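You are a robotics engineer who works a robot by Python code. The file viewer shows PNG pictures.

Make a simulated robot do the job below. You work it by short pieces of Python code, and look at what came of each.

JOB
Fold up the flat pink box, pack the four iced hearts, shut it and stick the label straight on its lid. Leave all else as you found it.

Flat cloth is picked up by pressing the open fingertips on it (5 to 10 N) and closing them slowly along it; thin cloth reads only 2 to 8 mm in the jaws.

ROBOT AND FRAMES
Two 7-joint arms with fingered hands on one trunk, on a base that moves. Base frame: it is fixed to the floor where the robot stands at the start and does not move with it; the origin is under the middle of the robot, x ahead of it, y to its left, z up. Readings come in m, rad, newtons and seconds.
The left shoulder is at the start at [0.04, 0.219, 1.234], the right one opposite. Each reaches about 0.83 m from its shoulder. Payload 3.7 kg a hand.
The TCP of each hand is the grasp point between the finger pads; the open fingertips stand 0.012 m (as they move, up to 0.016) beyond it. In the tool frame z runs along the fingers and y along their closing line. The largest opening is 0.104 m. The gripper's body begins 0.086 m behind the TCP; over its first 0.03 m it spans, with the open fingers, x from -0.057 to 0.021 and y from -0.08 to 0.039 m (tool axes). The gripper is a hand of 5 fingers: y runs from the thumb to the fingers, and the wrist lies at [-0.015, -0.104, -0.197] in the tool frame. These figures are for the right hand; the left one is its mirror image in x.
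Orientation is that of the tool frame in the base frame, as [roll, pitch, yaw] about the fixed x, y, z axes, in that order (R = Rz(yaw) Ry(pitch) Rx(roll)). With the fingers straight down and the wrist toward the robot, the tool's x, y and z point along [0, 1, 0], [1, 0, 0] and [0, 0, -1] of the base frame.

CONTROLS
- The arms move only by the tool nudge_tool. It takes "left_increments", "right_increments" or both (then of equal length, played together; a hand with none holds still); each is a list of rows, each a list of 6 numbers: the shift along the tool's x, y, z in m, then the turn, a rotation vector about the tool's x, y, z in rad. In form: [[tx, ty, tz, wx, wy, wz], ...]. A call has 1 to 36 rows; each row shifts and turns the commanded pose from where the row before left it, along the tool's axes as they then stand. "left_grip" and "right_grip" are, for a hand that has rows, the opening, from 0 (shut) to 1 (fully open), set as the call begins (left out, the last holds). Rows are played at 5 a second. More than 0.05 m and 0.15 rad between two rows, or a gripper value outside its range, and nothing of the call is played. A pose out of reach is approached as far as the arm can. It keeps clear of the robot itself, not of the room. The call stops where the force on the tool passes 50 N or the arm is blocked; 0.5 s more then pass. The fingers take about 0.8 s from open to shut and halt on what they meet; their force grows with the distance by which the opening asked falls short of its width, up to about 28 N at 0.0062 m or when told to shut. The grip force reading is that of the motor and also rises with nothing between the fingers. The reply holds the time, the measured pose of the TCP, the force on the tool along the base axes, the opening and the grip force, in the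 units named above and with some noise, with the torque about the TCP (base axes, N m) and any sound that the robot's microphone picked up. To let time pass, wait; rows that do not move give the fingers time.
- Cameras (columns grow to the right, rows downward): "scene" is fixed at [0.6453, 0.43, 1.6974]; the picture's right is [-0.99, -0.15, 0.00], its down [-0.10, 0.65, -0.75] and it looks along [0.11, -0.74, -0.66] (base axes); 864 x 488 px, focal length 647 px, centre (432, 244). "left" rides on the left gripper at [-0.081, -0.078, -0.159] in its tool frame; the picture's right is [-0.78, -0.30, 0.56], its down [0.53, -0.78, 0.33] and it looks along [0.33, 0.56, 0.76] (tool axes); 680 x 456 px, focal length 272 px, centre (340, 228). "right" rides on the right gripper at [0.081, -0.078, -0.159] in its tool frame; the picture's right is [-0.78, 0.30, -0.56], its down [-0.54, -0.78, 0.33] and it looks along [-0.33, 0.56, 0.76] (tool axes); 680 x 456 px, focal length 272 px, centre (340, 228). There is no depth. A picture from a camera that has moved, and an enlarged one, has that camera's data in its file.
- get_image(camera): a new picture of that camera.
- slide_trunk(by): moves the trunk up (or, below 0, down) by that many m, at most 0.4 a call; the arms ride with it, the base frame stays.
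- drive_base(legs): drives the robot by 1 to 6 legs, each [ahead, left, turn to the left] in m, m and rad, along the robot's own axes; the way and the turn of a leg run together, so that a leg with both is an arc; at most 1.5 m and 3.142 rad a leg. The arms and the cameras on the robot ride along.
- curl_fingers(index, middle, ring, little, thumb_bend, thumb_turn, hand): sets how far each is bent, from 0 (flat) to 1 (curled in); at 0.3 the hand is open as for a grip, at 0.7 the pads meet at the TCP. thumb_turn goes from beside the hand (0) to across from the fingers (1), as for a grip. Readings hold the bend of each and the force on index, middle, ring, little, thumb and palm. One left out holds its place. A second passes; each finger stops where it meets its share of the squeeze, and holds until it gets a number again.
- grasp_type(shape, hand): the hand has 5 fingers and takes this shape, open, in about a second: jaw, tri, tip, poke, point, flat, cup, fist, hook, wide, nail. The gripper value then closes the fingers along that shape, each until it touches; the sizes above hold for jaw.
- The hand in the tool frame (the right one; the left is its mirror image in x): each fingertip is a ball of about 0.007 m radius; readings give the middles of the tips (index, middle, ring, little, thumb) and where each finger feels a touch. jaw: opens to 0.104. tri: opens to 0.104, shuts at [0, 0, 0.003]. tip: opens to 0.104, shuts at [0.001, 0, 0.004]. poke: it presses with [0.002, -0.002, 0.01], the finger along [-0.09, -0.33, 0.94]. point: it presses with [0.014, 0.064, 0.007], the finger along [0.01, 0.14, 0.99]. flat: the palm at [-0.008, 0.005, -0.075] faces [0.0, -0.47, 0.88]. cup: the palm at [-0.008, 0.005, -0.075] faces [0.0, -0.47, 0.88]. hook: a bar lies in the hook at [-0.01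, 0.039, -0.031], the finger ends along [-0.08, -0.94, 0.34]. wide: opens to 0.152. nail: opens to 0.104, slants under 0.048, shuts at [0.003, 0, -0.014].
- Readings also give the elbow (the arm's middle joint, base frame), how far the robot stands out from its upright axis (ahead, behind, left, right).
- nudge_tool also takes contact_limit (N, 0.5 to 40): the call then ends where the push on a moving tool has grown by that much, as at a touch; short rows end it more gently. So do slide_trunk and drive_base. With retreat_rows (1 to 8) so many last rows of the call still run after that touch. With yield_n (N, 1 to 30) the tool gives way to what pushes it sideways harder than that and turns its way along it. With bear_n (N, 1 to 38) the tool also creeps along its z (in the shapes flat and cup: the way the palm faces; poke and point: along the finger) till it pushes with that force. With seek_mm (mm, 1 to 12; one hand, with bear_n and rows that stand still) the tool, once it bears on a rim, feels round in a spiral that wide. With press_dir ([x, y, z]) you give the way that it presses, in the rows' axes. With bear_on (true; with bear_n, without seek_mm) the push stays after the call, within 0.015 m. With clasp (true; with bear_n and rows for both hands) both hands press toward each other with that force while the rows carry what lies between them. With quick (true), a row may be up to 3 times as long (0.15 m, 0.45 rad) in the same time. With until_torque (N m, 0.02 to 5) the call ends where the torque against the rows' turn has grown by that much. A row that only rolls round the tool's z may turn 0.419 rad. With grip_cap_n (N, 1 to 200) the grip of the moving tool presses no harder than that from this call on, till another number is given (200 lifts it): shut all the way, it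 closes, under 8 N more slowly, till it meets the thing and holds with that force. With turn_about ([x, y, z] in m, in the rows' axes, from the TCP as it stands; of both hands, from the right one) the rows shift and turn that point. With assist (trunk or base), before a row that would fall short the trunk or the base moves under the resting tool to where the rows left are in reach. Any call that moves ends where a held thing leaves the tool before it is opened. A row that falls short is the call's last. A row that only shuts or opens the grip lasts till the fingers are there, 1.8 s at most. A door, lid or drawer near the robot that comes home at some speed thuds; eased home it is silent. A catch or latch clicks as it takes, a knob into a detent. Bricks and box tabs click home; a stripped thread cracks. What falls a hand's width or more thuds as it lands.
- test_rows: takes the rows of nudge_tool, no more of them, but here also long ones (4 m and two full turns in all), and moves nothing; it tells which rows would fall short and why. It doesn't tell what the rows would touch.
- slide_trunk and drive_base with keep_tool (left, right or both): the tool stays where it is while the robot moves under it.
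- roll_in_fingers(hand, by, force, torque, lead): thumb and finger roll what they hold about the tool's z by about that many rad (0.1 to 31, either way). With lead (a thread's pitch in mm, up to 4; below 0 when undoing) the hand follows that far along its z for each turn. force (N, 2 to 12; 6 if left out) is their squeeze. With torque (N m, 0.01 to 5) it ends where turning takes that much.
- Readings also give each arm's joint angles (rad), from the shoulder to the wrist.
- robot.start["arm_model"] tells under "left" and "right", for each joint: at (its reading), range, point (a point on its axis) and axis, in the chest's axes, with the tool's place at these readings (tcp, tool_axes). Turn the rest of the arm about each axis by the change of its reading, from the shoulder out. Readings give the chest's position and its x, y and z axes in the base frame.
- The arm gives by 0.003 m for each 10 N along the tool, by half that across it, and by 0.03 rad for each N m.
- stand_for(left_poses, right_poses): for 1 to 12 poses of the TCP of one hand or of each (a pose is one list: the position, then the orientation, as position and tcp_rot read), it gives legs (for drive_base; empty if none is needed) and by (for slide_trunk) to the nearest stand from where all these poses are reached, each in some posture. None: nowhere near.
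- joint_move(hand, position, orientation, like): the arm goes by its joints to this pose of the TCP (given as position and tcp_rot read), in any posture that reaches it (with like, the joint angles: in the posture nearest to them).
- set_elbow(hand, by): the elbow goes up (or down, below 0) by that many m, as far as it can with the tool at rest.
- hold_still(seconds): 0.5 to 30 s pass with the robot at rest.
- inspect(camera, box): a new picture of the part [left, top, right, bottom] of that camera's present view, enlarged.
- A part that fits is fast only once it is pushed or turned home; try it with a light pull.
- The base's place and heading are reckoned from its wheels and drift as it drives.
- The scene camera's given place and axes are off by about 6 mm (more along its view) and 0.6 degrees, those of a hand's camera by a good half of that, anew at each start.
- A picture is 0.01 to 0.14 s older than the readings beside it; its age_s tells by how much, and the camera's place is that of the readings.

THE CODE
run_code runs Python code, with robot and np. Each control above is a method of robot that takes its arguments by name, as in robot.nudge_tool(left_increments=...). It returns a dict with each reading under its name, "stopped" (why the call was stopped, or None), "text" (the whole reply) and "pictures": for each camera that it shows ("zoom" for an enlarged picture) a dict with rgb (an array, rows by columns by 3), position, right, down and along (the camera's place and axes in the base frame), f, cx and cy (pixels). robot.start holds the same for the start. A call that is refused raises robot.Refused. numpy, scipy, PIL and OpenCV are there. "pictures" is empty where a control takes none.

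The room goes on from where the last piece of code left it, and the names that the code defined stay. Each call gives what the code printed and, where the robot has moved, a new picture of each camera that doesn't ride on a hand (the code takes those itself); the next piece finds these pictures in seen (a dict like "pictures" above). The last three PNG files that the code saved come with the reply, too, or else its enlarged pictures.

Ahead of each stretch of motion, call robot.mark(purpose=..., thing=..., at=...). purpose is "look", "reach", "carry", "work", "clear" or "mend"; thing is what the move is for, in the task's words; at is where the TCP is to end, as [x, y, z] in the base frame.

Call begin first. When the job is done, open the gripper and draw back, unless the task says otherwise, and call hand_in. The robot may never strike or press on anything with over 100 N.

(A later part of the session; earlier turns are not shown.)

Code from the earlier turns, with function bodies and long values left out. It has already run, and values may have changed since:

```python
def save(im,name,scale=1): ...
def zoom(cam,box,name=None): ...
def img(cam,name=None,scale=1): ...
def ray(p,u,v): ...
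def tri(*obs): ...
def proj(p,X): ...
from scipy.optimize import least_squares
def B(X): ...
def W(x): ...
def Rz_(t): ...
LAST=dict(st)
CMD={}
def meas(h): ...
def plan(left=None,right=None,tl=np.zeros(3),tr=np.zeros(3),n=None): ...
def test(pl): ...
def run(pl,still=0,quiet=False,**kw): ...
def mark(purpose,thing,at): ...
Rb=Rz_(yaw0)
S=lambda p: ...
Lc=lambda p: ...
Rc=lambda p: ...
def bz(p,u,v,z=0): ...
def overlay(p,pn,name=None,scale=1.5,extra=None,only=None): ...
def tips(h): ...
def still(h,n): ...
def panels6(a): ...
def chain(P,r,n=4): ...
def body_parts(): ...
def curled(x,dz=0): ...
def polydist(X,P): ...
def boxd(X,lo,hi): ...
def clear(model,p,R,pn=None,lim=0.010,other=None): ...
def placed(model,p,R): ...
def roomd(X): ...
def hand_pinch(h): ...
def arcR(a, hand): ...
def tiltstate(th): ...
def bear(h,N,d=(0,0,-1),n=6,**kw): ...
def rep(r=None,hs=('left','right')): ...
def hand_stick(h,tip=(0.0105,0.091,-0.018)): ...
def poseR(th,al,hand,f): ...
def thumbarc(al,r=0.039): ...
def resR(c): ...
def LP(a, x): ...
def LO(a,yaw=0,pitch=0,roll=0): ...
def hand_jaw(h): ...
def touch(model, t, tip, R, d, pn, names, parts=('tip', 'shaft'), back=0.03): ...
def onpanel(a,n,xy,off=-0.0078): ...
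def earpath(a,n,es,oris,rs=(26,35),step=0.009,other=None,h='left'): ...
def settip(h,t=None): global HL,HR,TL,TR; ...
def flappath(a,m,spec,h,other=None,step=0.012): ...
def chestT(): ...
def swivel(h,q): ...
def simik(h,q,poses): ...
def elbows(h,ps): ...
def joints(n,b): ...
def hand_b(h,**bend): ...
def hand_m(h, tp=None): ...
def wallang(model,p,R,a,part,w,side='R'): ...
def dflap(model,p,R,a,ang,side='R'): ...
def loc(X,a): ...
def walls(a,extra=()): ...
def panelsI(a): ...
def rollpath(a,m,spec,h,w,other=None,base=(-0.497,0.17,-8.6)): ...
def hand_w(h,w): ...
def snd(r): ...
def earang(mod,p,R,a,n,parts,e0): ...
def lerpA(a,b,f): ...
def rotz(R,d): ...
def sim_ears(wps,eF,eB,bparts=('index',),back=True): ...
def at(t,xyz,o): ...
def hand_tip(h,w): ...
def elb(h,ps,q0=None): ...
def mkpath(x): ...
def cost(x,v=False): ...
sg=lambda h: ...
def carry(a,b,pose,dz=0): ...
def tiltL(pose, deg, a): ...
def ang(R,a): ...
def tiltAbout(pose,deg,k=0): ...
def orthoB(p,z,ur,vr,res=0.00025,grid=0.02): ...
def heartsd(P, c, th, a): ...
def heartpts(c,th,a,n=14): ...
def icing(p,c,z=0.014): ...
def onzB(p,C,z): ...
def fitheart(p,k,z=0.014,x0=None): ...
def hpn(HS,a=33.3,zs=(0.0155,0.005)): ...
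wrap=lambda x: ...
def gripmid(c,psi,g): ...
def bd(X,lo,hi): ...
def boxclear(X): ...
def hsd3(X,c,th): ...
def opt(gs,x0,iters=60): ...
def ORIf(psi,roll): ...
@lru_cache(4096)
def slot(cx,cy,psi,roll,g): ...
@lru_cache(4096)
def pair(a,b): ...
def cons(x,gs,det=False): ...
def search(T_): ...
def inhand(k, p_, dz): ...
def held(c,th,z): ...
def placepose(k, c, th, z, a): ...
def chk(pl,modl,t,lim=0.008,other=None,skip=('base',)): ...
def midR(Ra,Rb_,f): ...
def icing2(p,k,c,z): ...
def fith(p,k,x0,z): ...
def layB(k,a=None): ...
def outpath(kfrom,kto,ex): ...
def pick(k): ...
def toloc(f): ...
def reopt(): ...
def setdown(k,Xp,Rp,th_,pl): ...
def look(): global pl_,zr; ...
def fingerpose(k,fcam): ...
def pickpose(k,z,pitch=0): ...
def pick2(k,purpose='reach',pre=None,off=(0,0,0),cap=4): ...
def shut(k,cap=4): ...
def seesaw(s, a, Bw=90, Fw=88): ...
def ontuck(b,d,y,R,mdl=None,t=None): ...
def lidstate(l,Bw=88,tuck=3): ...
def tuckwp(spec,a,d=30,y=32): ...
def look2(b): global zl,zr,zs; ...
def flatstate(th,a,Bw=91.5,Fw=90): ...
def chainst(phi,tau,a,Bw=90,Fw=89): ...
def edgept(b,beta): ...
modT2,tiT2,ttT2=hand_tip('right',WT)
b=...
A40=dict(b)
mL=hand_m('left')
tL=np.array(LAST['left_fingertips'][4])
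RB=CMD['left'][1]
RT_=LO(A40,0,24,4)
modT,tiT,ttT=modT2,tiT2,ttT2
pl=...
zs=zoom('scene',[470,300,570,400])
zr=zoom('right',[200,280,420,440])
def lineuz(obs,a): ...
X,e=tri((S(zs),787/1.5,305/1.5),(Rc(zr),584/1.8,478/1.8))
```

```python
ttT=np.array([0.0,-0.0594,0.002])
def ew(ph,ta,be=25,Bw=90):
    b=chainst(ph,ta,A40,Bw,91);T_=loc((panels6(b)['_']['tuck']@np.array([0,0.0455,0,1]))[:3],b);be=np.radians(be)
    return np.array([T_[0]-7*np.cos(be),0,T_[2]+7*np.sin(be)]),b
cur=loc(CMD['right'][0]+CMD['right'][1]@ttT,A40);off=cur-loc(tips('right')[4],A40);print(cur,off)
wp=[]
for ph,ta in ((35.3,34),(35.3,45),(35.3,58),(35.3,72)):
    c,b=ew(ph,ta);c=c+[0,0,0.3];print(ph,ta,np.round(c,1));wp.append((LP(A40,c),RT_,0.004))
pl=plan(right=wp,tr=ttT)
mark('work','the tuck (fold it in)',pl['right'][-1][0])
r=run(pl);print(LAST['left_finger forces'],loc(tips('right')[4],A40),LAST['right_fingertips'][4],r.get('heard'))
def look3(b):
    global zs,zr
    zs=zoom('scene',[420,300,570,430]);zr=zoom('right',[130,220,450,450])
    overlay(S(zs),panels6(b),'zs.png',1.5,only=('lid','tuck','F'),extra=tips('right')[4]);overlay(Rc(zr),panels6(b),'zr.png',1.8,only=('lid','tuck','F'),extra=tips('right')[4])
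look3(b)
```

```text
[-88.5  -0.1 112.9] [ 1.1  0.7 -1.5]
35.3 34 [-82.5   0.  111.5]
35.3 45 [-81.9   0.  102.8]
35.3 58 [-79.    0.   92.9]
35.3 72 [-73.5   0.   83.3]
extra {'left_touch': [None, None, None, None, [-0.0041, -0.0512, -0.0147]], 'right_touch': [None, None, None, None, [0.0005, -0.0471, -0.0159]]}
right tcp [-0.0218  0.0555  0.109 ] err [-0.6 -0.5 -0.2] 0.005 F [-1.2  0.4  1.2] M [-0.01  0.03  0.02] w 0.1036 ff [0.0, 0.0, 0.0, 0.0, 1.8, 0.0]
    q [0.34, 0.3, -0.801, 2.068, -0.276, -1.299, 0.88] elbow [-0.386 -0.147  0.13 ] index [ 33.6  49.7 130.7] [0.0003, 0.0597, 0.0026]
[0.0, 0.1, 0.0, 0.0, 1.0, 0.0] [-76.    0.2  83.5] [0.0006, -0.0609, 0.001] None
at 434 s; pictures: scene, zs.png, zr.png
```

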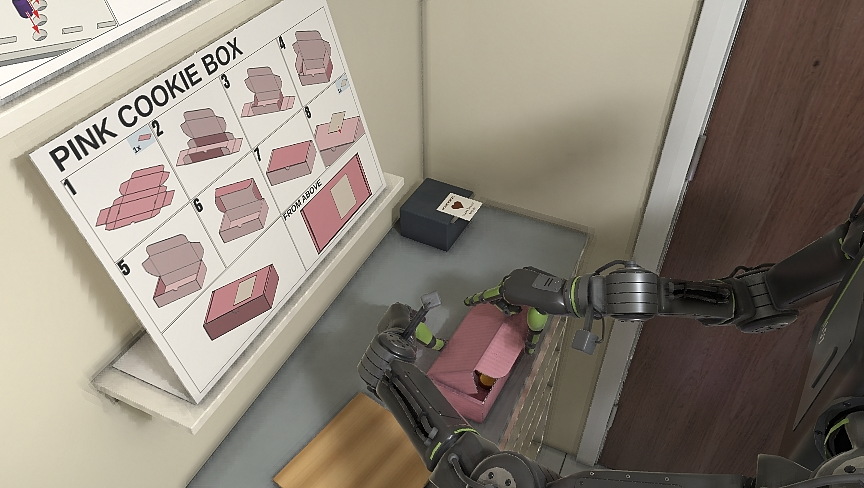

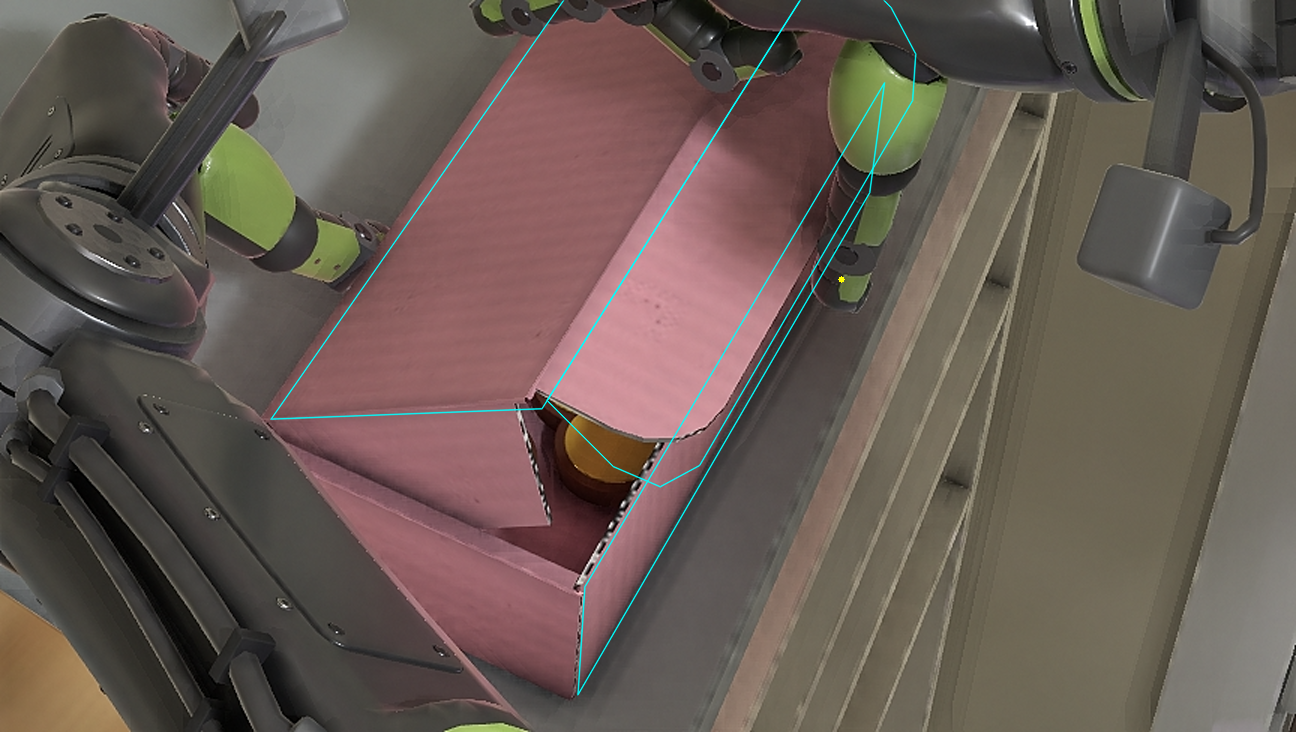

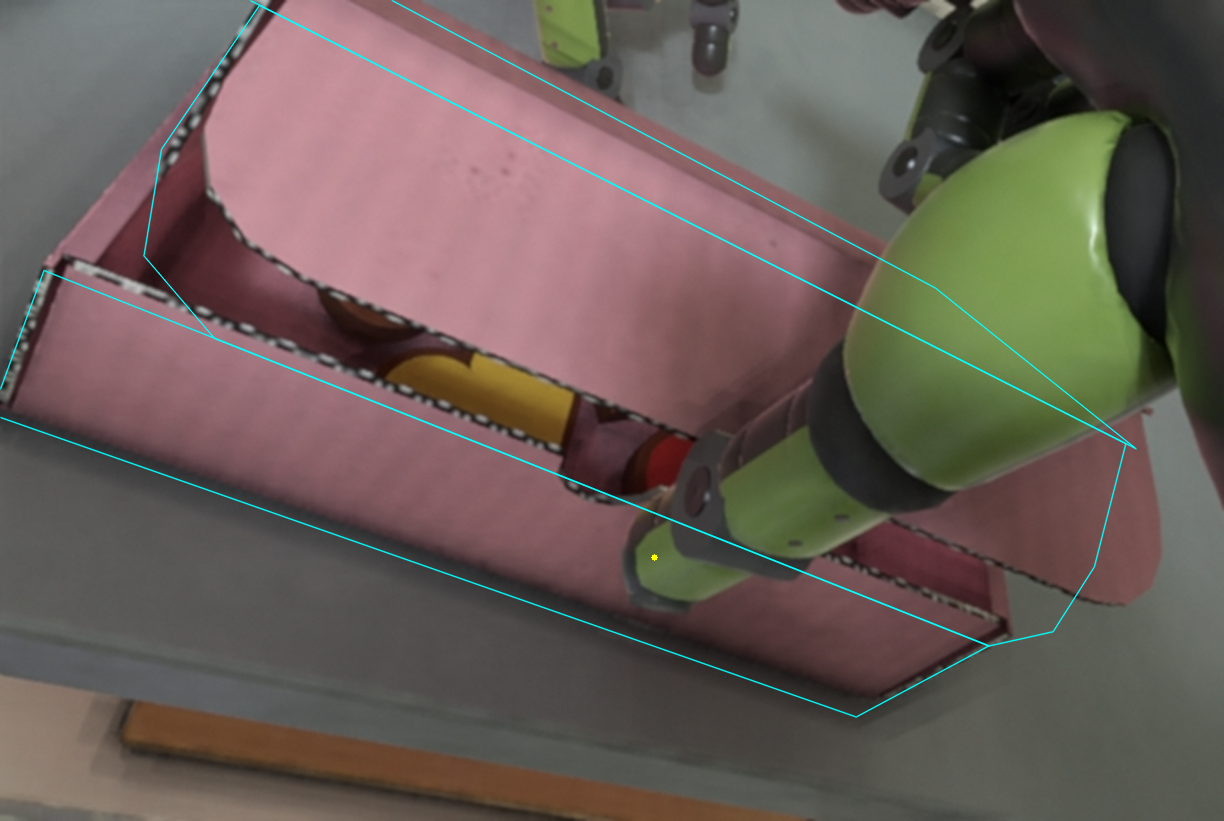

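```python
wp=[(LP(A40,x),RT_,0.007) for x in ((-82,0,88),(-86,0,100),(-86,0,109))]
pl=plan(right=wp,tr=ttT)
mark('mend','the tuck (meet its edge with the thumb tip)',pl['right'][-1][0])
r=run(pl);print(LAST['left_finger forces'],loc(tips('right')[4],A40),LAST['right_fingertips'][4],r.get('heard'))
b=dict(A40);b['u']+=2.5;look3(b)
```

```text
right tcp [-0.0334  0.0561  0.1351] err [ 0.1 -0.9  0.1] 0.004 F [-1.6 -0.1 -0.3] M [ 0.   -0.01  0.01] w 0.098 ff [0.0, 0.0, 0.0, 0.0, 0.1, 0.0]
    q [0.351, 0.29, -0.792, 2.157, -0.262, -1.393, 0.841] elbow [-0.383 -0.146  0.129] index [ 21.8  50.3 157.1] [0.0003, 0.0597, 0.0026]
[0.1, 0.0, 0.1, 0.0, 0.1, 0.0] [-86.3  -1.4 109.2] [-0.0007, -0.0598, 0.0015] None
at 437 s; pictures: scene, zs.png, zr.png
```

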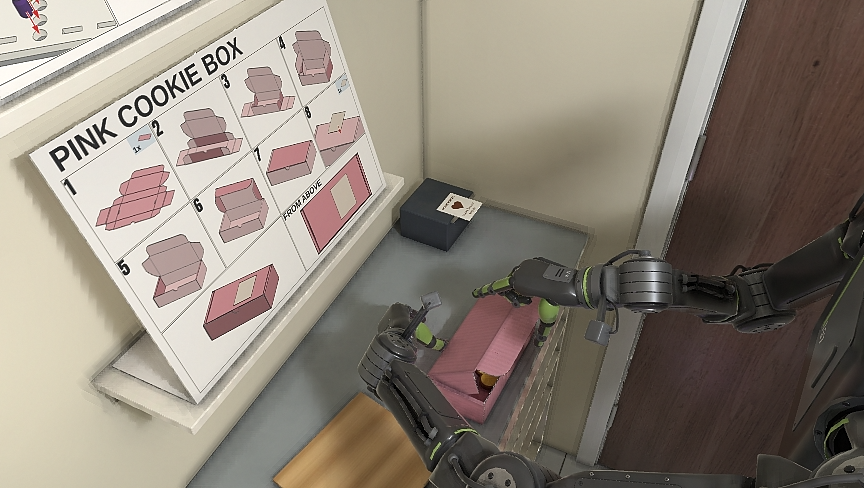

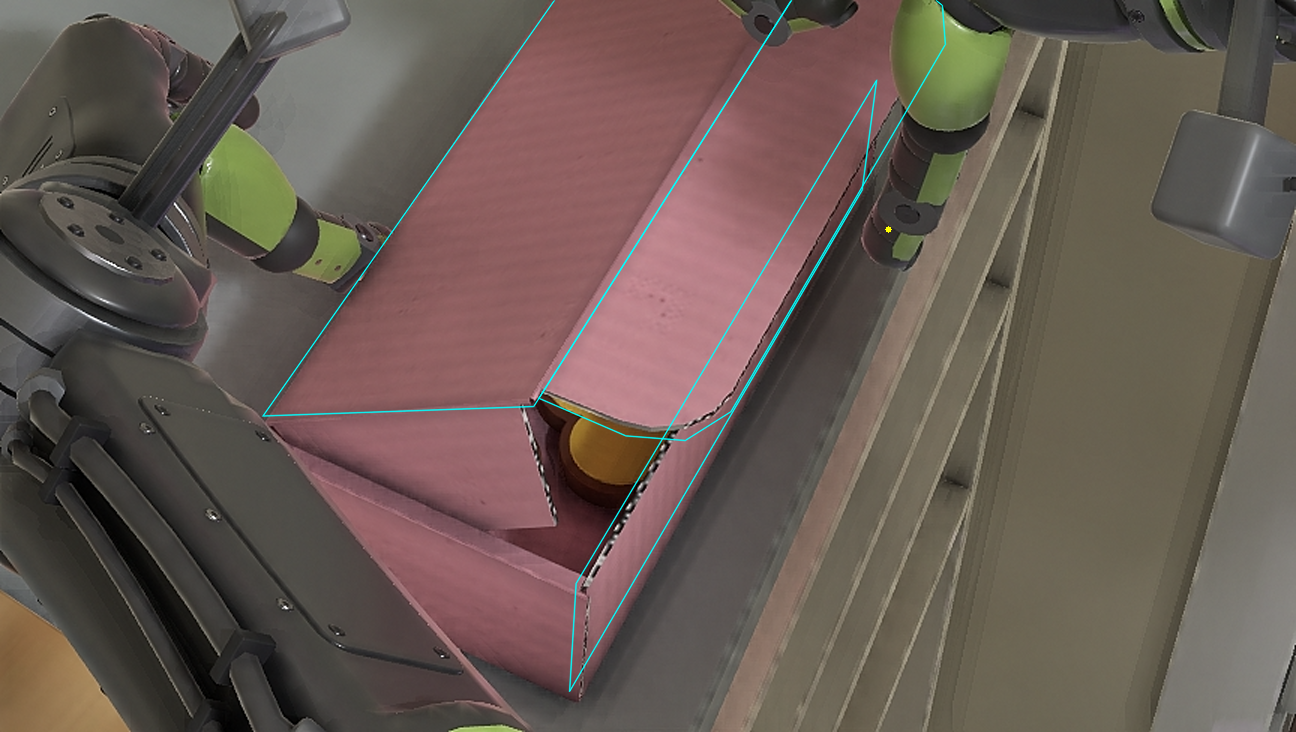

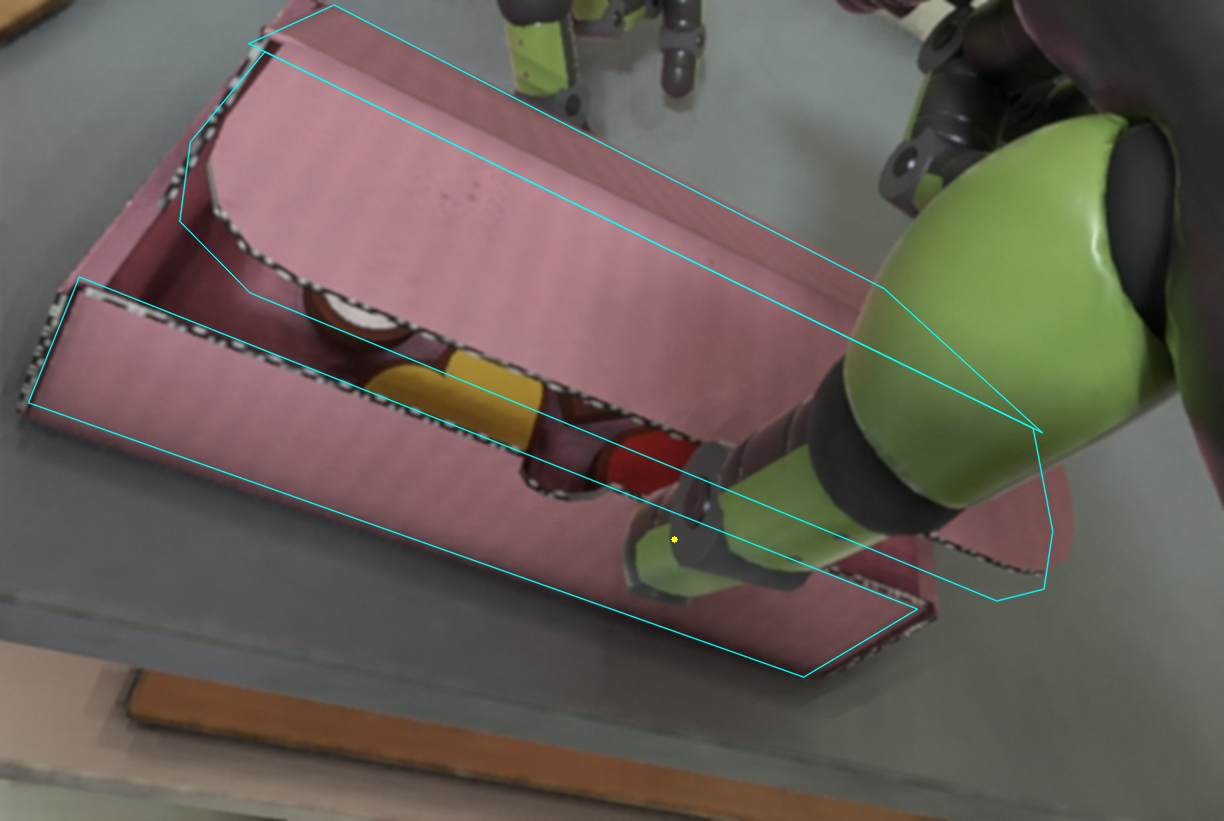

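```python
print('edge',lineuz([(S(zs),1.5,[(740,383),(830,233)]),(Rc(zr),1.8,[(300,283),(560,393),(1000,560)])],A40))
print('wall top',lineuz([(S(zs),1.5,[(595,570),(660,452)]),(Rc(zr),1.8,[(200,328),(480,433),(880,590)])],A40))
print('ball',lineuz([(S(zs),1.5,[(888,243)]),(Rc(zr),1.8,[(672,555)])],A40),loc(tips('right')[4],A40))
z3=zoom('scene',[470,355,520,395]);z4=zoom('right',[160,215,240,310])
b=dict(A40)
for ta in (28,):
    b['tuck']=ta;overlay(S(z3),panels6(b),'z3.png',1.3,only=('lid','tuck','F'));overlay(Rc(z4),panels6(b),'z4.png',1.3,only=('lid','tuck','F'))
```

```text
edge (array([-75. , 118.3]), array([ 0.3, -0.2, -1. , -1. ,  1.9]))
wall top (array([-50.8,  56.4]), array([-0.6,  0.6, -0.8,  0.2,  0.6]))
ball (array([-87.5, 106.7]), array([0., 0.])) [-86.3  -1.4 109.2]
at 439 s; pictures: z3.png, z4.png
```

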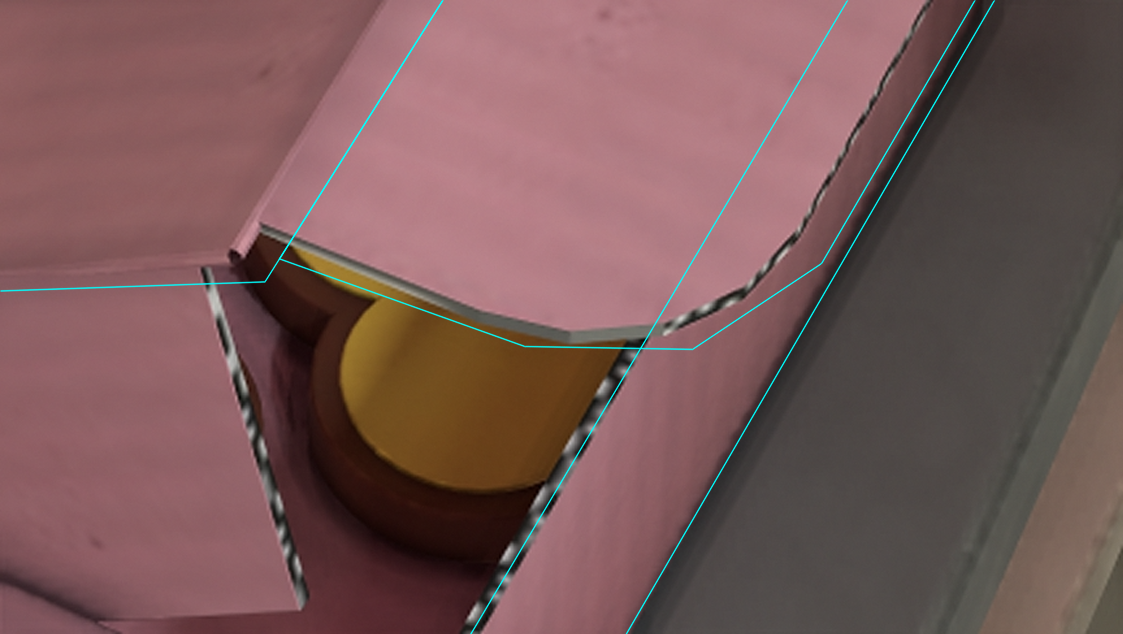

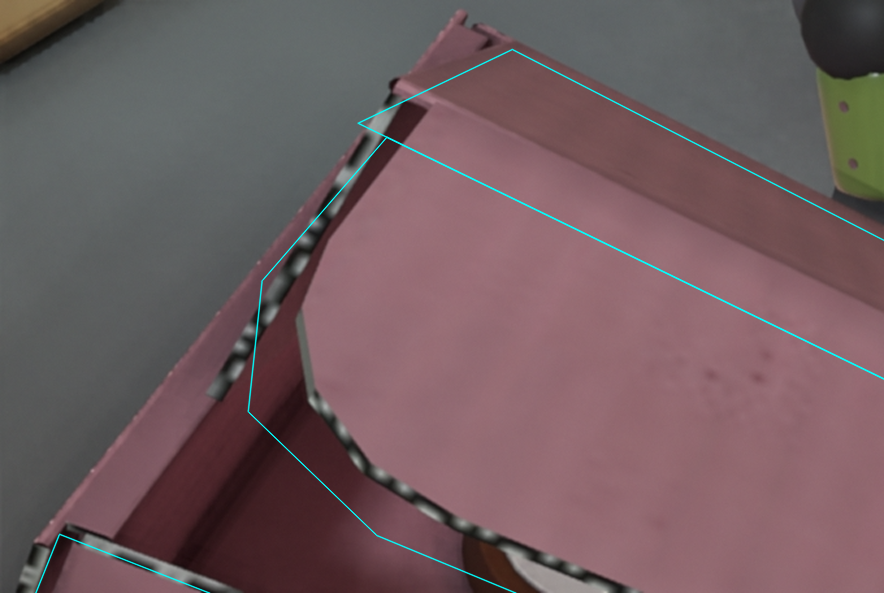

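```python
import inspect as _i
rep()
```

```text
left tcp [0.0949 0.0491 0.0319] err [-1.1 -0.3  1.9] 0.002 F [-0.2  0.3  0.1] M [-0.02 -0.02  0.02] w 0.0555 ff [0.1, 0.0, 0.1, 0.0, 0.1, 0.0]
    q [0.955, 0.185, -1.082, 0.75, 1.768, -0.703, -0.087] elbow [-0.163  0.382  0.242] index [124.1  29.   27.5] [0.0002, 0.0353, 0.0047]
right tcp [-0.0334  0.0561  0.1351] err [ 0.1 -0.9  0.1] 0.004 F [-1.6 -0.1 -0.3] M [ 0.   -0.01  0.01] w 0.098 ff [0.0, 0.0, 0.0, 0.0, 0.1, 0.0]
    q [0.351, 0.29, -0.792, 2.157, -0.262, -1.393, 0.841] elbow [-0.383 -0.146  0.129] index [ 21.8  50.3 157.1] [0.0003, 0.0597, 0.0026]
at 439 s; pictures: none, as the robot has not moved
```

```python
pS=img('scene');pR=img('right');pL=img('left')
print(type(pS))
save(pS['rgb'],'s.png');save(pR['rgb'],'r.png');save(pL['rgb'],'l.png')
```

```text
<class 'dict'>
at 442 s; pictures: s.png, r.png, l.png
```

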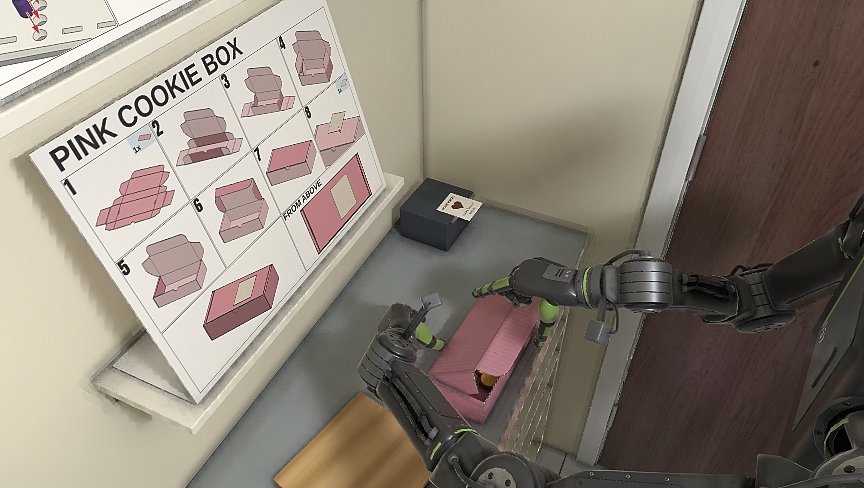

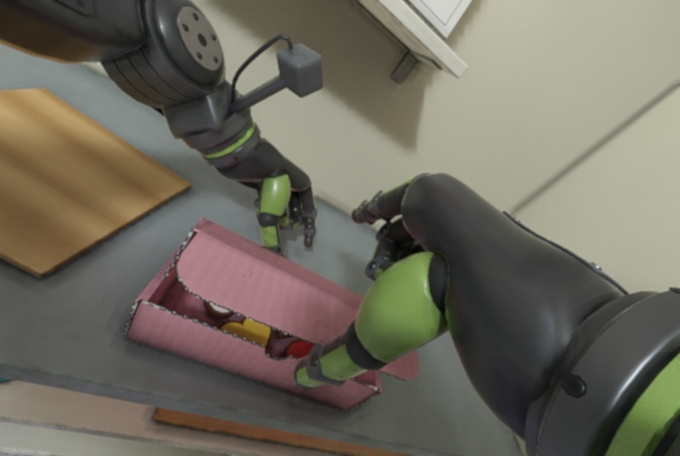

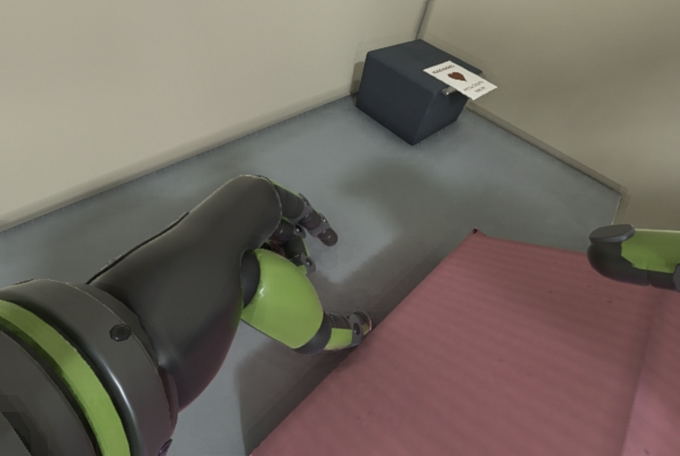

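```python
b0=chainst(36.5,29,A40,90,91)
zs=zoom('scene',[420,285,570,435]);zr=zoom('right',[110,200,430,420])
print(zs['rgb'].shape,zr['rgb'].shape)
save(zs['rgb'],'zs0.png')
overlay(S(zs),panels6(b0),'zs.png',1.8,only=('lid','tuck','F','B'),extra=tips('right')[[0,4]]);overlay(Rc(zr),panels6(b0),'zr.png',1.8,only=('lid','tuck','F','B'),extra=tips('right')[[0,4]])
for nm,p in (('S',S(zs)),('R',Rc(zr)),('L',Lc(pL))): print(nm,loc(B(p['position']),A40))
print(loc(tips('right')[4],A40),loc(tips('right')[0],A40))
```

```text
(488, 864, 3) (456, 680, 3)
S [-260.5  634.5  875.3]
R [-166.3   70.6  251.9]
L [ 48.2  83.7 204.6]
[-86.3  -1.4 109.2] [ 23.1  -4.1 157.1]
at 445 s; pictures: zs0.png, zs.png, zr.png
```

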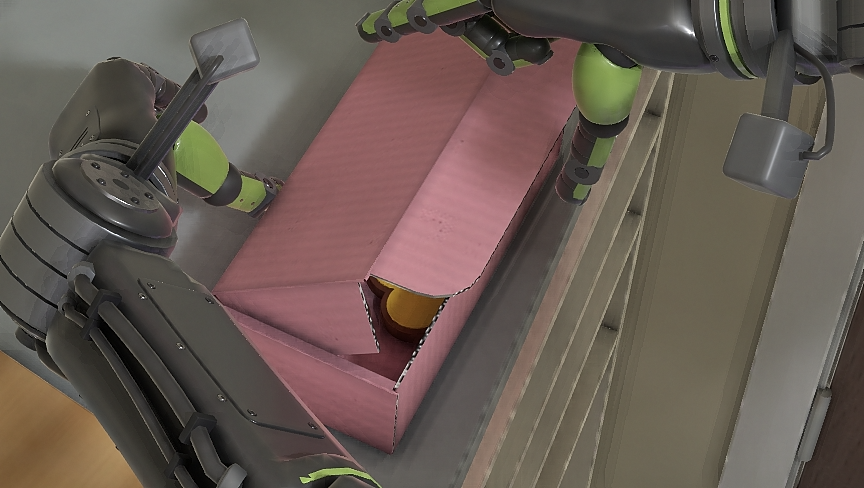

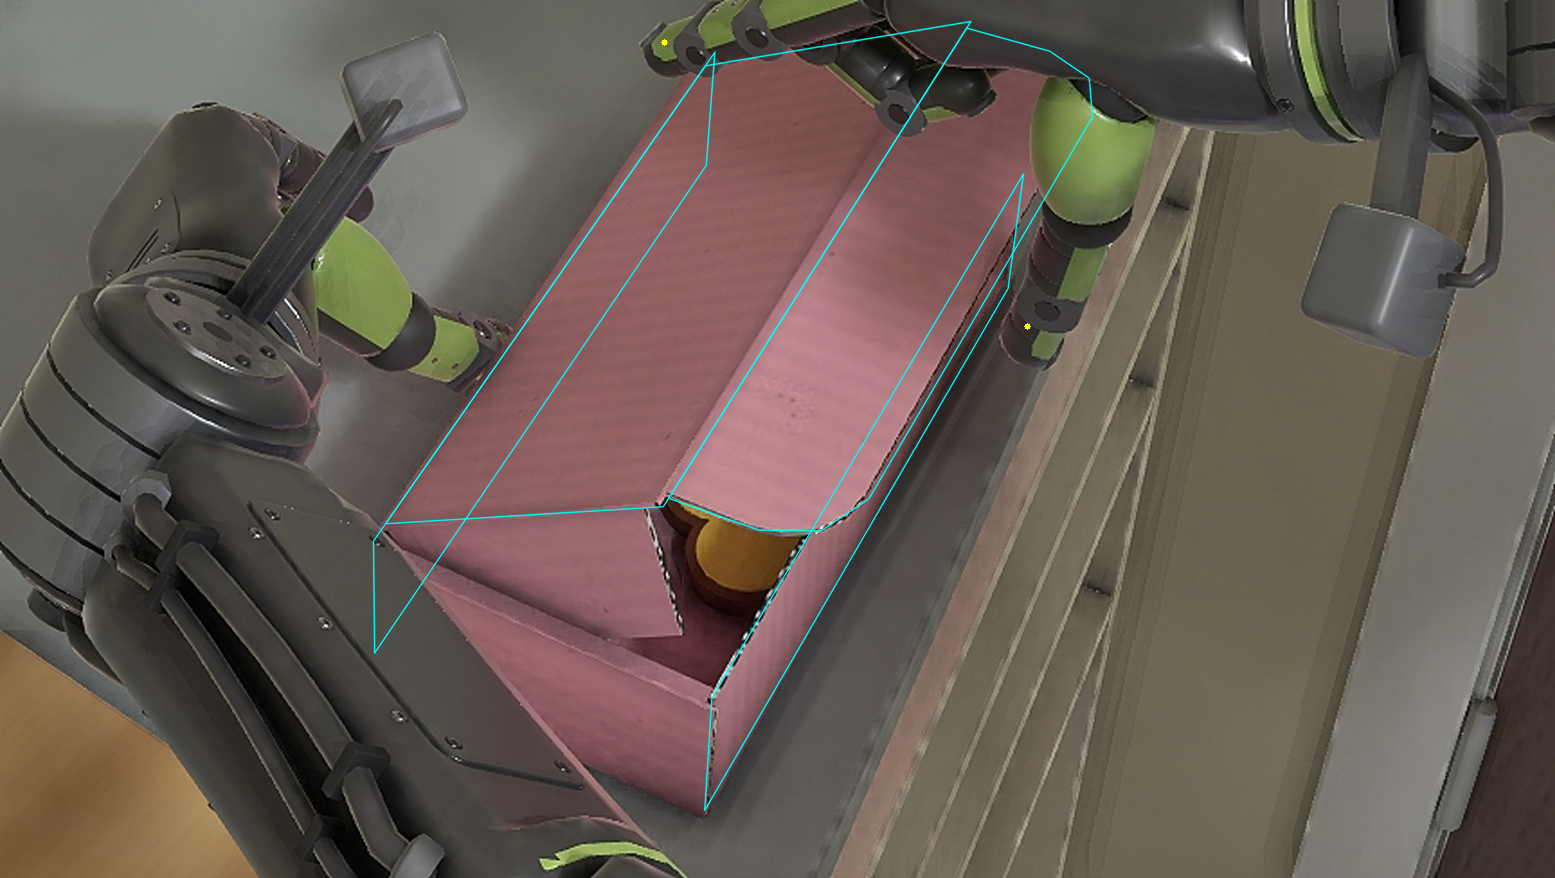

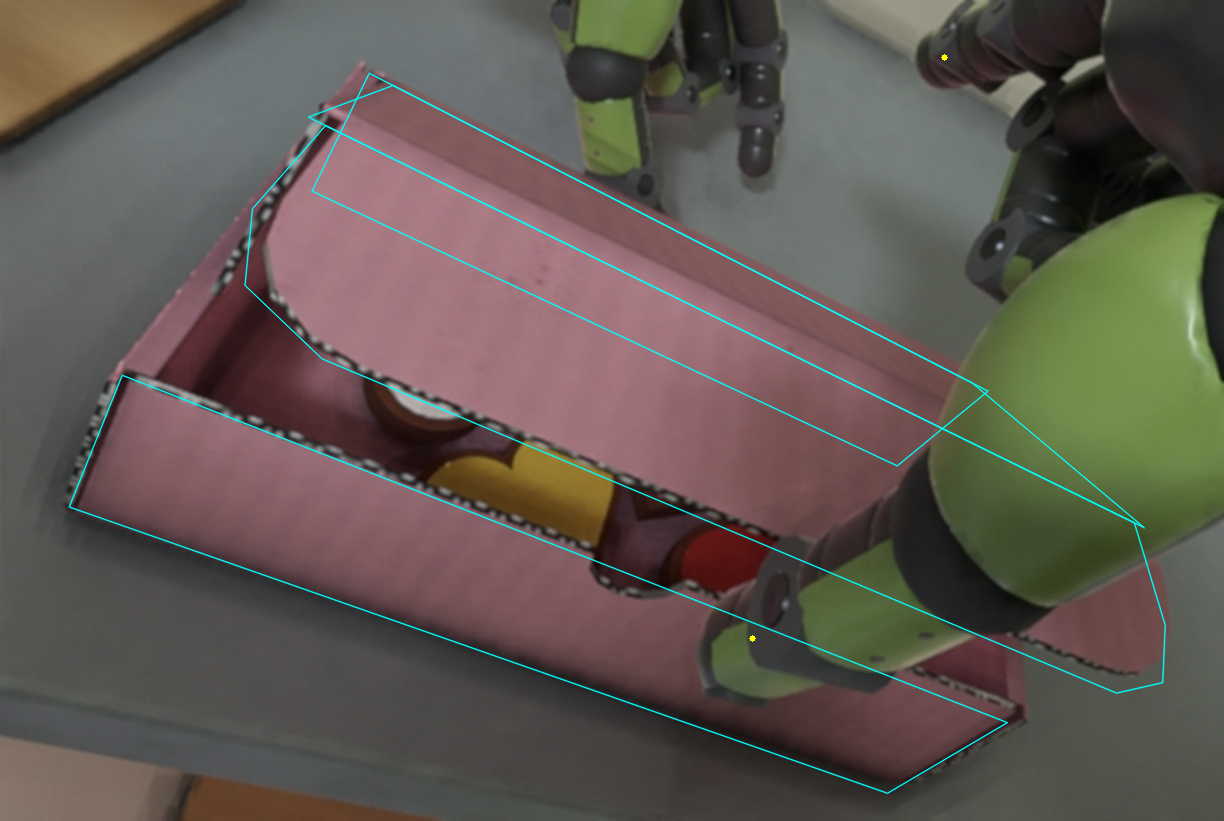

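```python
def fit2(a0,free,picks,lines,sig=None):
    # lines: (cam,scale,[(panel,(x0,y0),(x1,y1),[(u,v),...])])
    def f(x,det=False):
        a=dict(a0);a.update(zip(free,x));pn=panels6(a);r=[]
        P=lambda n,i:(pn['_'][n]@np.array([i[0]/1000,i[1]/1000,0,1]))[:3]
        for p,sc,L in picks:
            for n,i,u,v in L:
                X=P(n,i);e=(proj(p,W(X))[0]-np.array([u,v])/sc)*((W(X)-p['position'])@p['along'])/p['f']*1000
                if det: print('  pt',n,i,np.round(e,1))
                r+=list(e)
        for p,sc,L in lines:
            for n,i,j,pts in L:
                X,Y=P(n,i),P(n,j);ee=[]
                for u,v in pts:
                    o,d=ray(p,u/sc,v/sc);nn=np.cross(d,W(Y)-W(X));nn/=np.linalg.norm(nn);ee.append(nn@(W(X)-o)*1000)
                if det: print('  ln',n,i,j,np.round(ee,1))
                r+=ee
        for k,xx in zip(free,x): r.append((xx-a0.get(k,0))/(sig or {}).get(k,40))
        return np.array(r)
    s_=least_squares(f,[a0.get(k,0) for k in free],loss='soft_l1')
    a=dict(a0);a.update(zip(free,[float(x) for x in s_.x]));f(s_.x,True)
    sd=np.sqrt(np.diag(np.linalg.pinv(s_.jac.T@s_.jac)))
    print('fit',{k:'%.1f±%.1f'%(a[k],e) for k,e in zip(free,sd)});return a
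pk=[(S(zs),1.8,[('F',(103.5,50.5),711,699),('F',(103.5,0),706,812),('lid',(97,99.5),660,504),('B',(103.5,50.5),383,530)]),
    (Rc(zr),1.8,[('F',(103.5,50.5),124,373),('F',(-103.5,50.5),1016,711),('B',(103.5,50.5),364,66),('F',(103.5,0),73,508)])]
ln=[(S(zs),1.8,[('tuck',(-74,45.5),(74,45.5),[(880,472),(940,365),(1000,250),(1030,203)]),('lid',(-97,99.5),(97,99.5),[(712,408),(790,280),(870,148)]),('F',(-100,50.5),(100,50.5),[(745,640),(790,563)]),('lid',(-97,0),(97,0),[(450,432),(600,210),(680,88)])]),
    (Rc(zr),1.8,[('tuck',(-74,45.5),(74,45.5),[(400,383),(520,435),(680,497),(770,535),(1030,638),(1100,667)]),('lid',(-97,99.5),(97,99.5),[(400,150),(600,245),(880,385)]),('F',(-100,50.5),(100,50.5),[(230,412),(430,487),(585,545),(930,677)]),('lid',(-97,0),(97,0),[(480,127),(700,233),(950,360)])])]
a1=fit2(b0,['u','v','yaw','lid','tuck','B','F'],pk,ln,{'B':3,'F':1})
pn=panels6(a1);Tp=(pn['_']['tuck']@np.array([0,0.0455,0,1]))[:3];Cp=(pn['_']['tuck']@np.array([0,0,0,1]))[:3]
print('T',loc(Tp,a1),'C',loc(Cp,a1),'thumb',loc(tips('right')[4],a1),'Lthumb',loc(tips('left')[4],a1))
overlay(S(zs),pn,'zs.png',1.8,only=('lid','tuck','F','B'),extra=tips('right')[[0,4]]);overlay(Rc(zr),pn,'zr.png',1.8,only=('lid','tuck','F','B'),extra=tips('right')[[0,4]])
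```

```text
pt F (103.5, 50.5) [ 0.2 -0.6]
  pt F (103.5, 0) [-0.1 -0.8]
  pt lid (97, 99.5) [-0.2 -0.8]
  pt B (103.5, 50.5) [-3.2  3.7]
  pt F (103.5, 50.5) [0.3 0.4]
  pt F (-103.5, 50.5) [-2.  -0.8]
  pt B (103.5, 50.5) [0.3 1.3]
  pt F (103.5, 0) [-0.3 -0.1]
  ln tuck (-74, 45.5) (74, 45.5) [ 0.4  0.4 -0.6  0.2]
  ln lid (-97, 99.5) (97, 99.5) [-0.8 -0.8 -1. ]
  ln F (-100, 50.5) (100, 50.5) [0.2 0.5]
  ln lid (-97, 0) (97, 0) [0.8 1.  0.5]
  ln tuck (-74, 45.5) (74, 45.5) [-0.1  0.3 -0.1  0.1 -0.3 -0.2]
  ln lid (-97, 99.5) (97, 99.5) [0.2 0.  0.9]
  ln F (-100, 50.5) (100, 50.5) [-0.4 -0.5 -0.6 -0.3]
  ln lid (-97, 0) (97, 0) [-0.4 -1.5 -1.1]
fit {'u': '0.8±0.6', 'v': '56.5±0.5', 'yaw': '-3.5±0.2', 'lid': '52.5±1.2', 'tuck': '32.6±1.6', 'B': '89.9±0.9', 'F': '91.2±0.7'}
T [-73.7   0.  114.2] C [-28.3  -0.  110.3] thumb [-88.   -0.3 109.2] Lthumb [61.7 12.  30.4]
at 445 s; pictures: zs.png, zr.png
```

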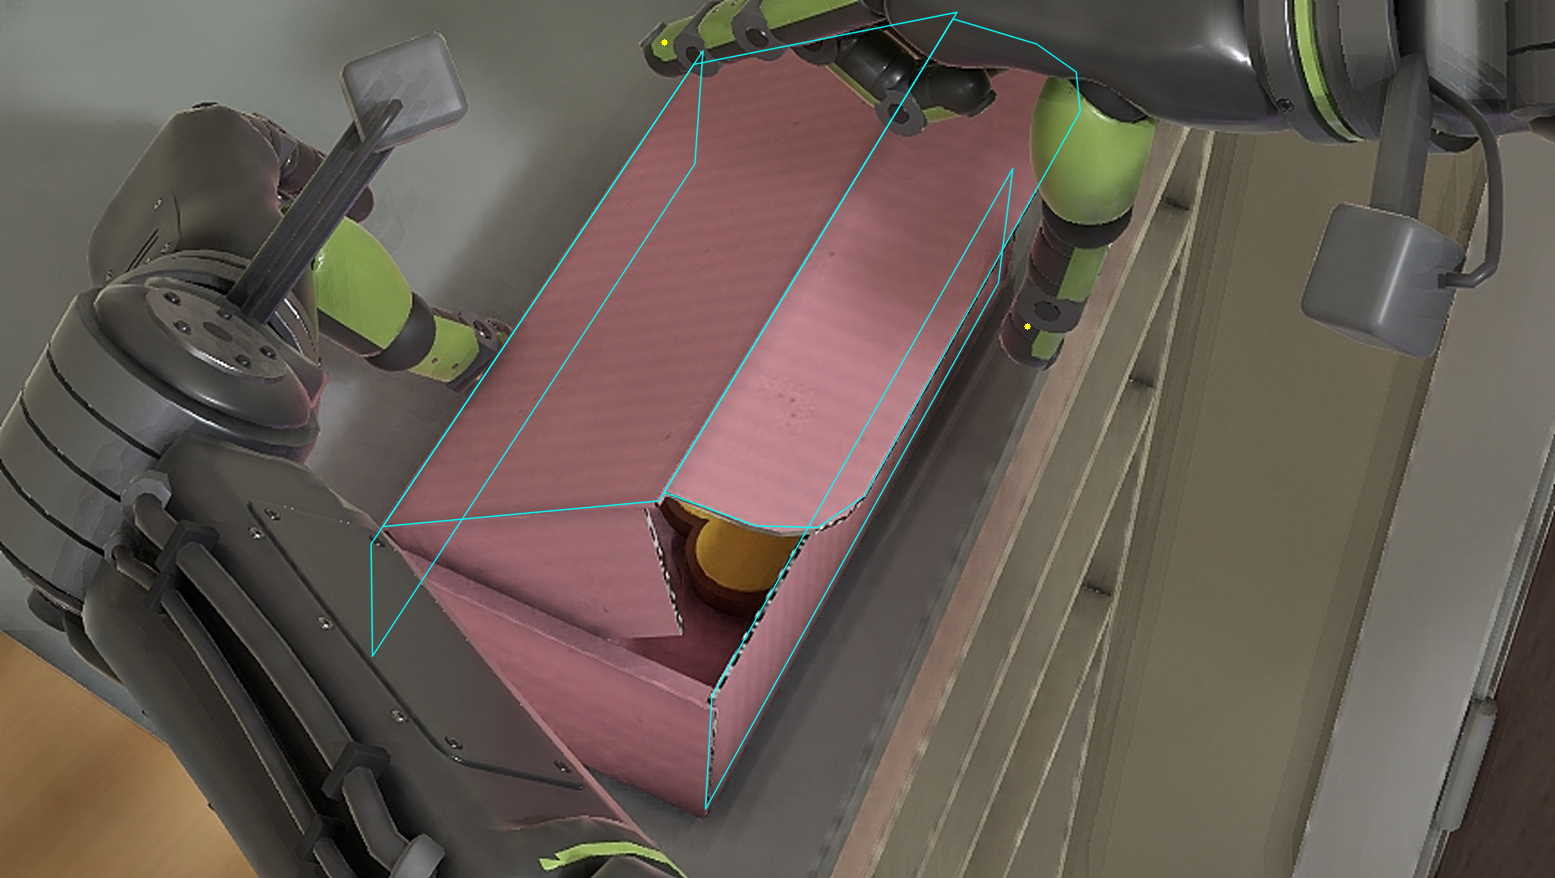

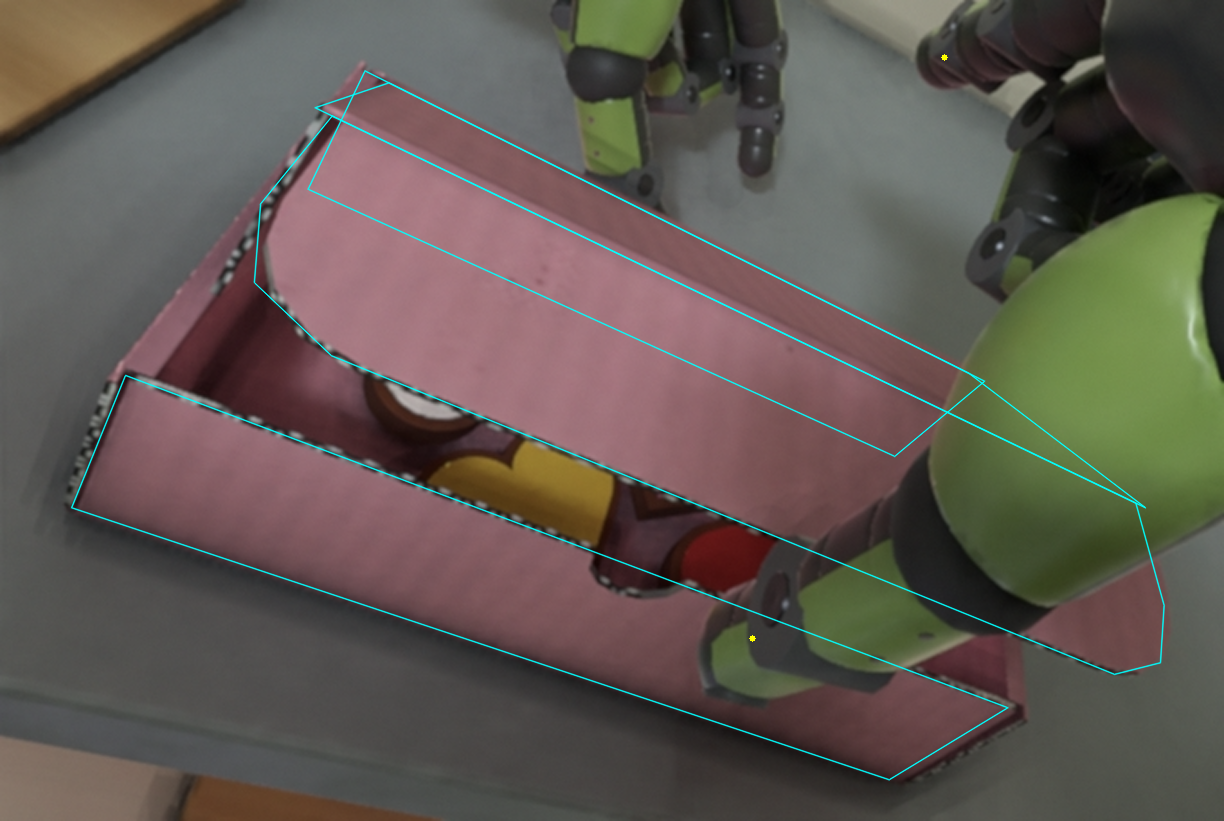

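```python
A41=dict(a1);A41.update(B=90,F=91)
print([k for k in LAST])
def stT(T_,a=None,Bw=90):
    # box state with the tuck edge at local (u,z)
    a=a or A41;Hh=np.array([50.5+50.5*np.cos(np.radians(Bw)),50.5*np.sin(np.radians(Bw))-0.8]);d=np.array(T_,float)-Hh;L=np.linalg.norm(d)
    ta=np.arccos(np.clip((L*L-99.5**2-45.5**2)/(2*99.5*45.5),-1,1));ph=np.arctan2(d[1],-d[0])+np.arcsin(45.5*np.sin(ta)/L)
    return chainst(np.degrees(ph),np.degrees(ta),a,Bw,91),np.degrees(ph),np.degrees(ta)
RT_=LO(A41,0,24,4)
RLb=meas('left')[1];mL=hand_m('left');tL=np.array(LAST['left_fingertips'][4])
for tgt in ([60.5,4,44],[60.5,8,44]):
    pLb=LP(A41,tgt)-RLb@tL;oth=placed(mL,pLb,RLb)
    print(tgt,'L:',clear(mL,pLb,RLb,panelsI(A41),0.008))
    test(plan(left=[(LP(A41,tgt),RLb,0.01)],tl=tL))
for T_ in ([-73.7,114.5],[-68,103],[-62,91],[-55,78],[-45,58],[-45,47]):
    b,ph,ta=stT(T_);c=LP(A41,[T_[0]-6.4,0,T_[1]+2.8]);p=c-RT_@ttT
    print(T_,'%.0f %.0f'%(ph,ta),clear(modT,p,RT_,panelsI(b),0.012,oth))
```

```text
['stopped', 'text', 'time_s', 'left_position', 'left_tcp_rot', 'left_contact_force', 'left_moment', 'left_gripper_width', 'left_grasp_force', 'left_shape', 'left_bend', 'left_finger forces', 'left_fingertips', 'left_joint angles', 'left_elbow', 'right_position', 'right_tcp_rot', 'right_contact_force', 'right_moment', 'right_gripper_width', 'right_grasp_force', 'right_shape', 'right_bend', 'right_finger forces', 'right_fingertips', 'right_joint angles', 'right_elbow', 'trunk travel left (down, up)', 'robot x, y, heading', 'stands out', 'chest position', 'chest axes', 'pictures', 'arm_model', "right joints allow a turn about the tool's z of", 'left_mean force', 'right_mean force', "left joints allow a turn about the tool's z of", 'right_touch', 'left_touch', 'stopped in row 6 (left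 hand)', 'left_still pressing with', 'right_still pressing with', 'stopped in row 4 (right hand)', 'stopped in row 1 (right hand)', 'heard', 'stopped in row 7 (right hand)', 'stopped in row 6 (right hand)', 'stopped in row 4 (left hand)', 'stopped in row 3 (left hand)', 'stopped in row 8 (left hand)']
[60.5, 4, 44] L: thumb-B:2 thumb-lid:3
rows 2 TEST: every row is in reach
left fingertips at the last pose, as now bent (base frame): [[0.763, -0.327, 0.864], [0.767, -0.27, 0.895], [0.778, -0.255, 0.89], [0.786, -0.246, 0.886], [0.715, -0.276, 0.867]]
[60.5, 8, 44] L: thumb-B:2 thumb-lid:3
rows 2 TEST: every row is in reach
left fingertips at the last pose, as now bent (base frame): [[0.764, -0.323, 0.864], [0.768, -0.266, 0.895], [0.779, -0.251, 0.89], [0.787, -0.242, 0.886], [0.716, -0.272, 0.867]]
[-73.7, 114.5] 38 32 thumb-tuck:-2
[-68, 103] 41 57 thumb-tuck:-2
[-62, 91] 42 75 thumb-tuck:-2
[-55, 78] 40 90 thumb-tuck:-2 middle-lid:12 middle-tuck:12
[-45, 58] 32 108 thumb-tuck:-2 thumb-F:-0 thumb-lid:10
[-45, 47] 25 108 thumb-F:-7 thumb-tuck:-2 thumb-lid:5
at 448 s; pictures: scene
```

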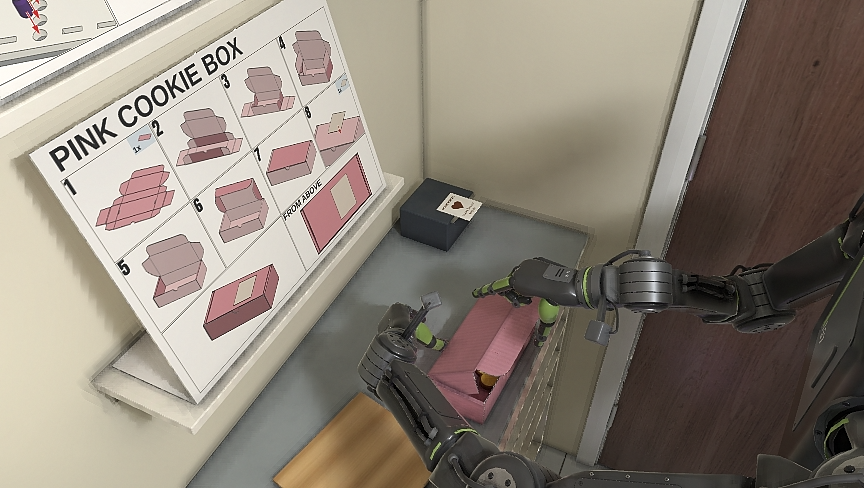

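```python
LAST.pop('right_touch',None);LAST.pop('left_touch',None)
ttm=np.array(LAST['right_fingertips'][4]);print(ttm,ttT)
c1=LP(A41,[-76.5,0,116.3])
mark('work','tuck of the lid',c1-RT_@ttT)
pl=plan(left=[(LP(A41,[60,4,44]),RLb,0.008),(LP(A41,[60,4,44]),RLb,0.008)],right=[(LP(A41,[-85,0,120.5]),RT_,0.008),(c1,RT_,0.004)],tl=tL,tr=ttT)
r=run(pl,still=2)
print({k:LAST.get(k) for k in('right_touch','left_touch','right_mean force','left_mean force')},LAST['right_fingertips'][4],loc(tips('right')[4],A41),loc(tips('left')[4],A41))
def look4(b):
    global zs,zr
    zs=zoom('scene',[420,285,570,435]);zr=zoom('right',[150,200,470,420]);pn=panels6(b)
    overlay(S(zs),pn,'zs.png',1.5,only=('lid','tuck','F'),extra=tips('right')[[0,4]]);overlay(Rc(zr),pn,'zr.png',1.8,only=('lid','tuck','F'),extra=tips('right')[[0,4]])
c=loc(tips('right')[4],A41);look4(stT([c[0]+6.4,c[2]-2.8])[0])
```

```text
[-0.0007 -0.0598  0.0015] [ 0.     -0.0594  0.002 ]
extra {'left_mean force': [0.83, -0.13, 0.23], 'left_touch': [None, None, None, None, [-0.0029, -0.0429, 0.0056]], 'right_mean force': [-0.61, 0.04, 0.54], 'right_touch': [None, None, None, None, [-0.0011, -0.0595, 0.0081]]}
left tcp [0.0923 0.0409 0.0459] err [-0.4 -0.3  0.4] 0.000 F [ 0.3 -1.1  0.5] M [-0.02  0.01 -0.01] w 0.0568 ff [0.0, 0.0, 0.0, 0.0, 0.9, 0.0]
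    q [0.972, 0.204, -1.11, 0.824, 1.726, -0.691, 0.01] elbow [-0.158  0.388  0.244] index [121.4  20.9  41.5] [0.0002, 0.0353, 0.0047]
right tcp [-0.0218  0.0572  0.1424] err [0.6 1.1 0.1] 0.005 F [-0.4 -0.1  0.7] M [-0.01  0.04  0.03] w 0.1028 ff [0.0, 0.0, 0.0, 0.0, 0.5, 0.0]
    q [0.386, 0.281, -0.773, 2.133, -0.216, -1.389, 0.817] elbow [-0.37  -0.146  0.135] index [ 33.7  52.3 164.1] [0.0003, 0.0597, 0.0026]
{'right_touch': [None, None, None, None, [-0.0011, -0.0595, 0.0081]], 'left_touch': [None, None, None, None, [-0.0029, -0.0429, 0.0056]], 'right_mean force': [-0.61, 0.04, 0.54], 'left_mean force': [0.83, -0.13, 0.23]} [-0.0007, -0.0598, 0.0015] [-76.6   0.7 116.8] [58.9  3.1 43.6]
at 450 s; pictures: scene, zs.png, zr.png
```

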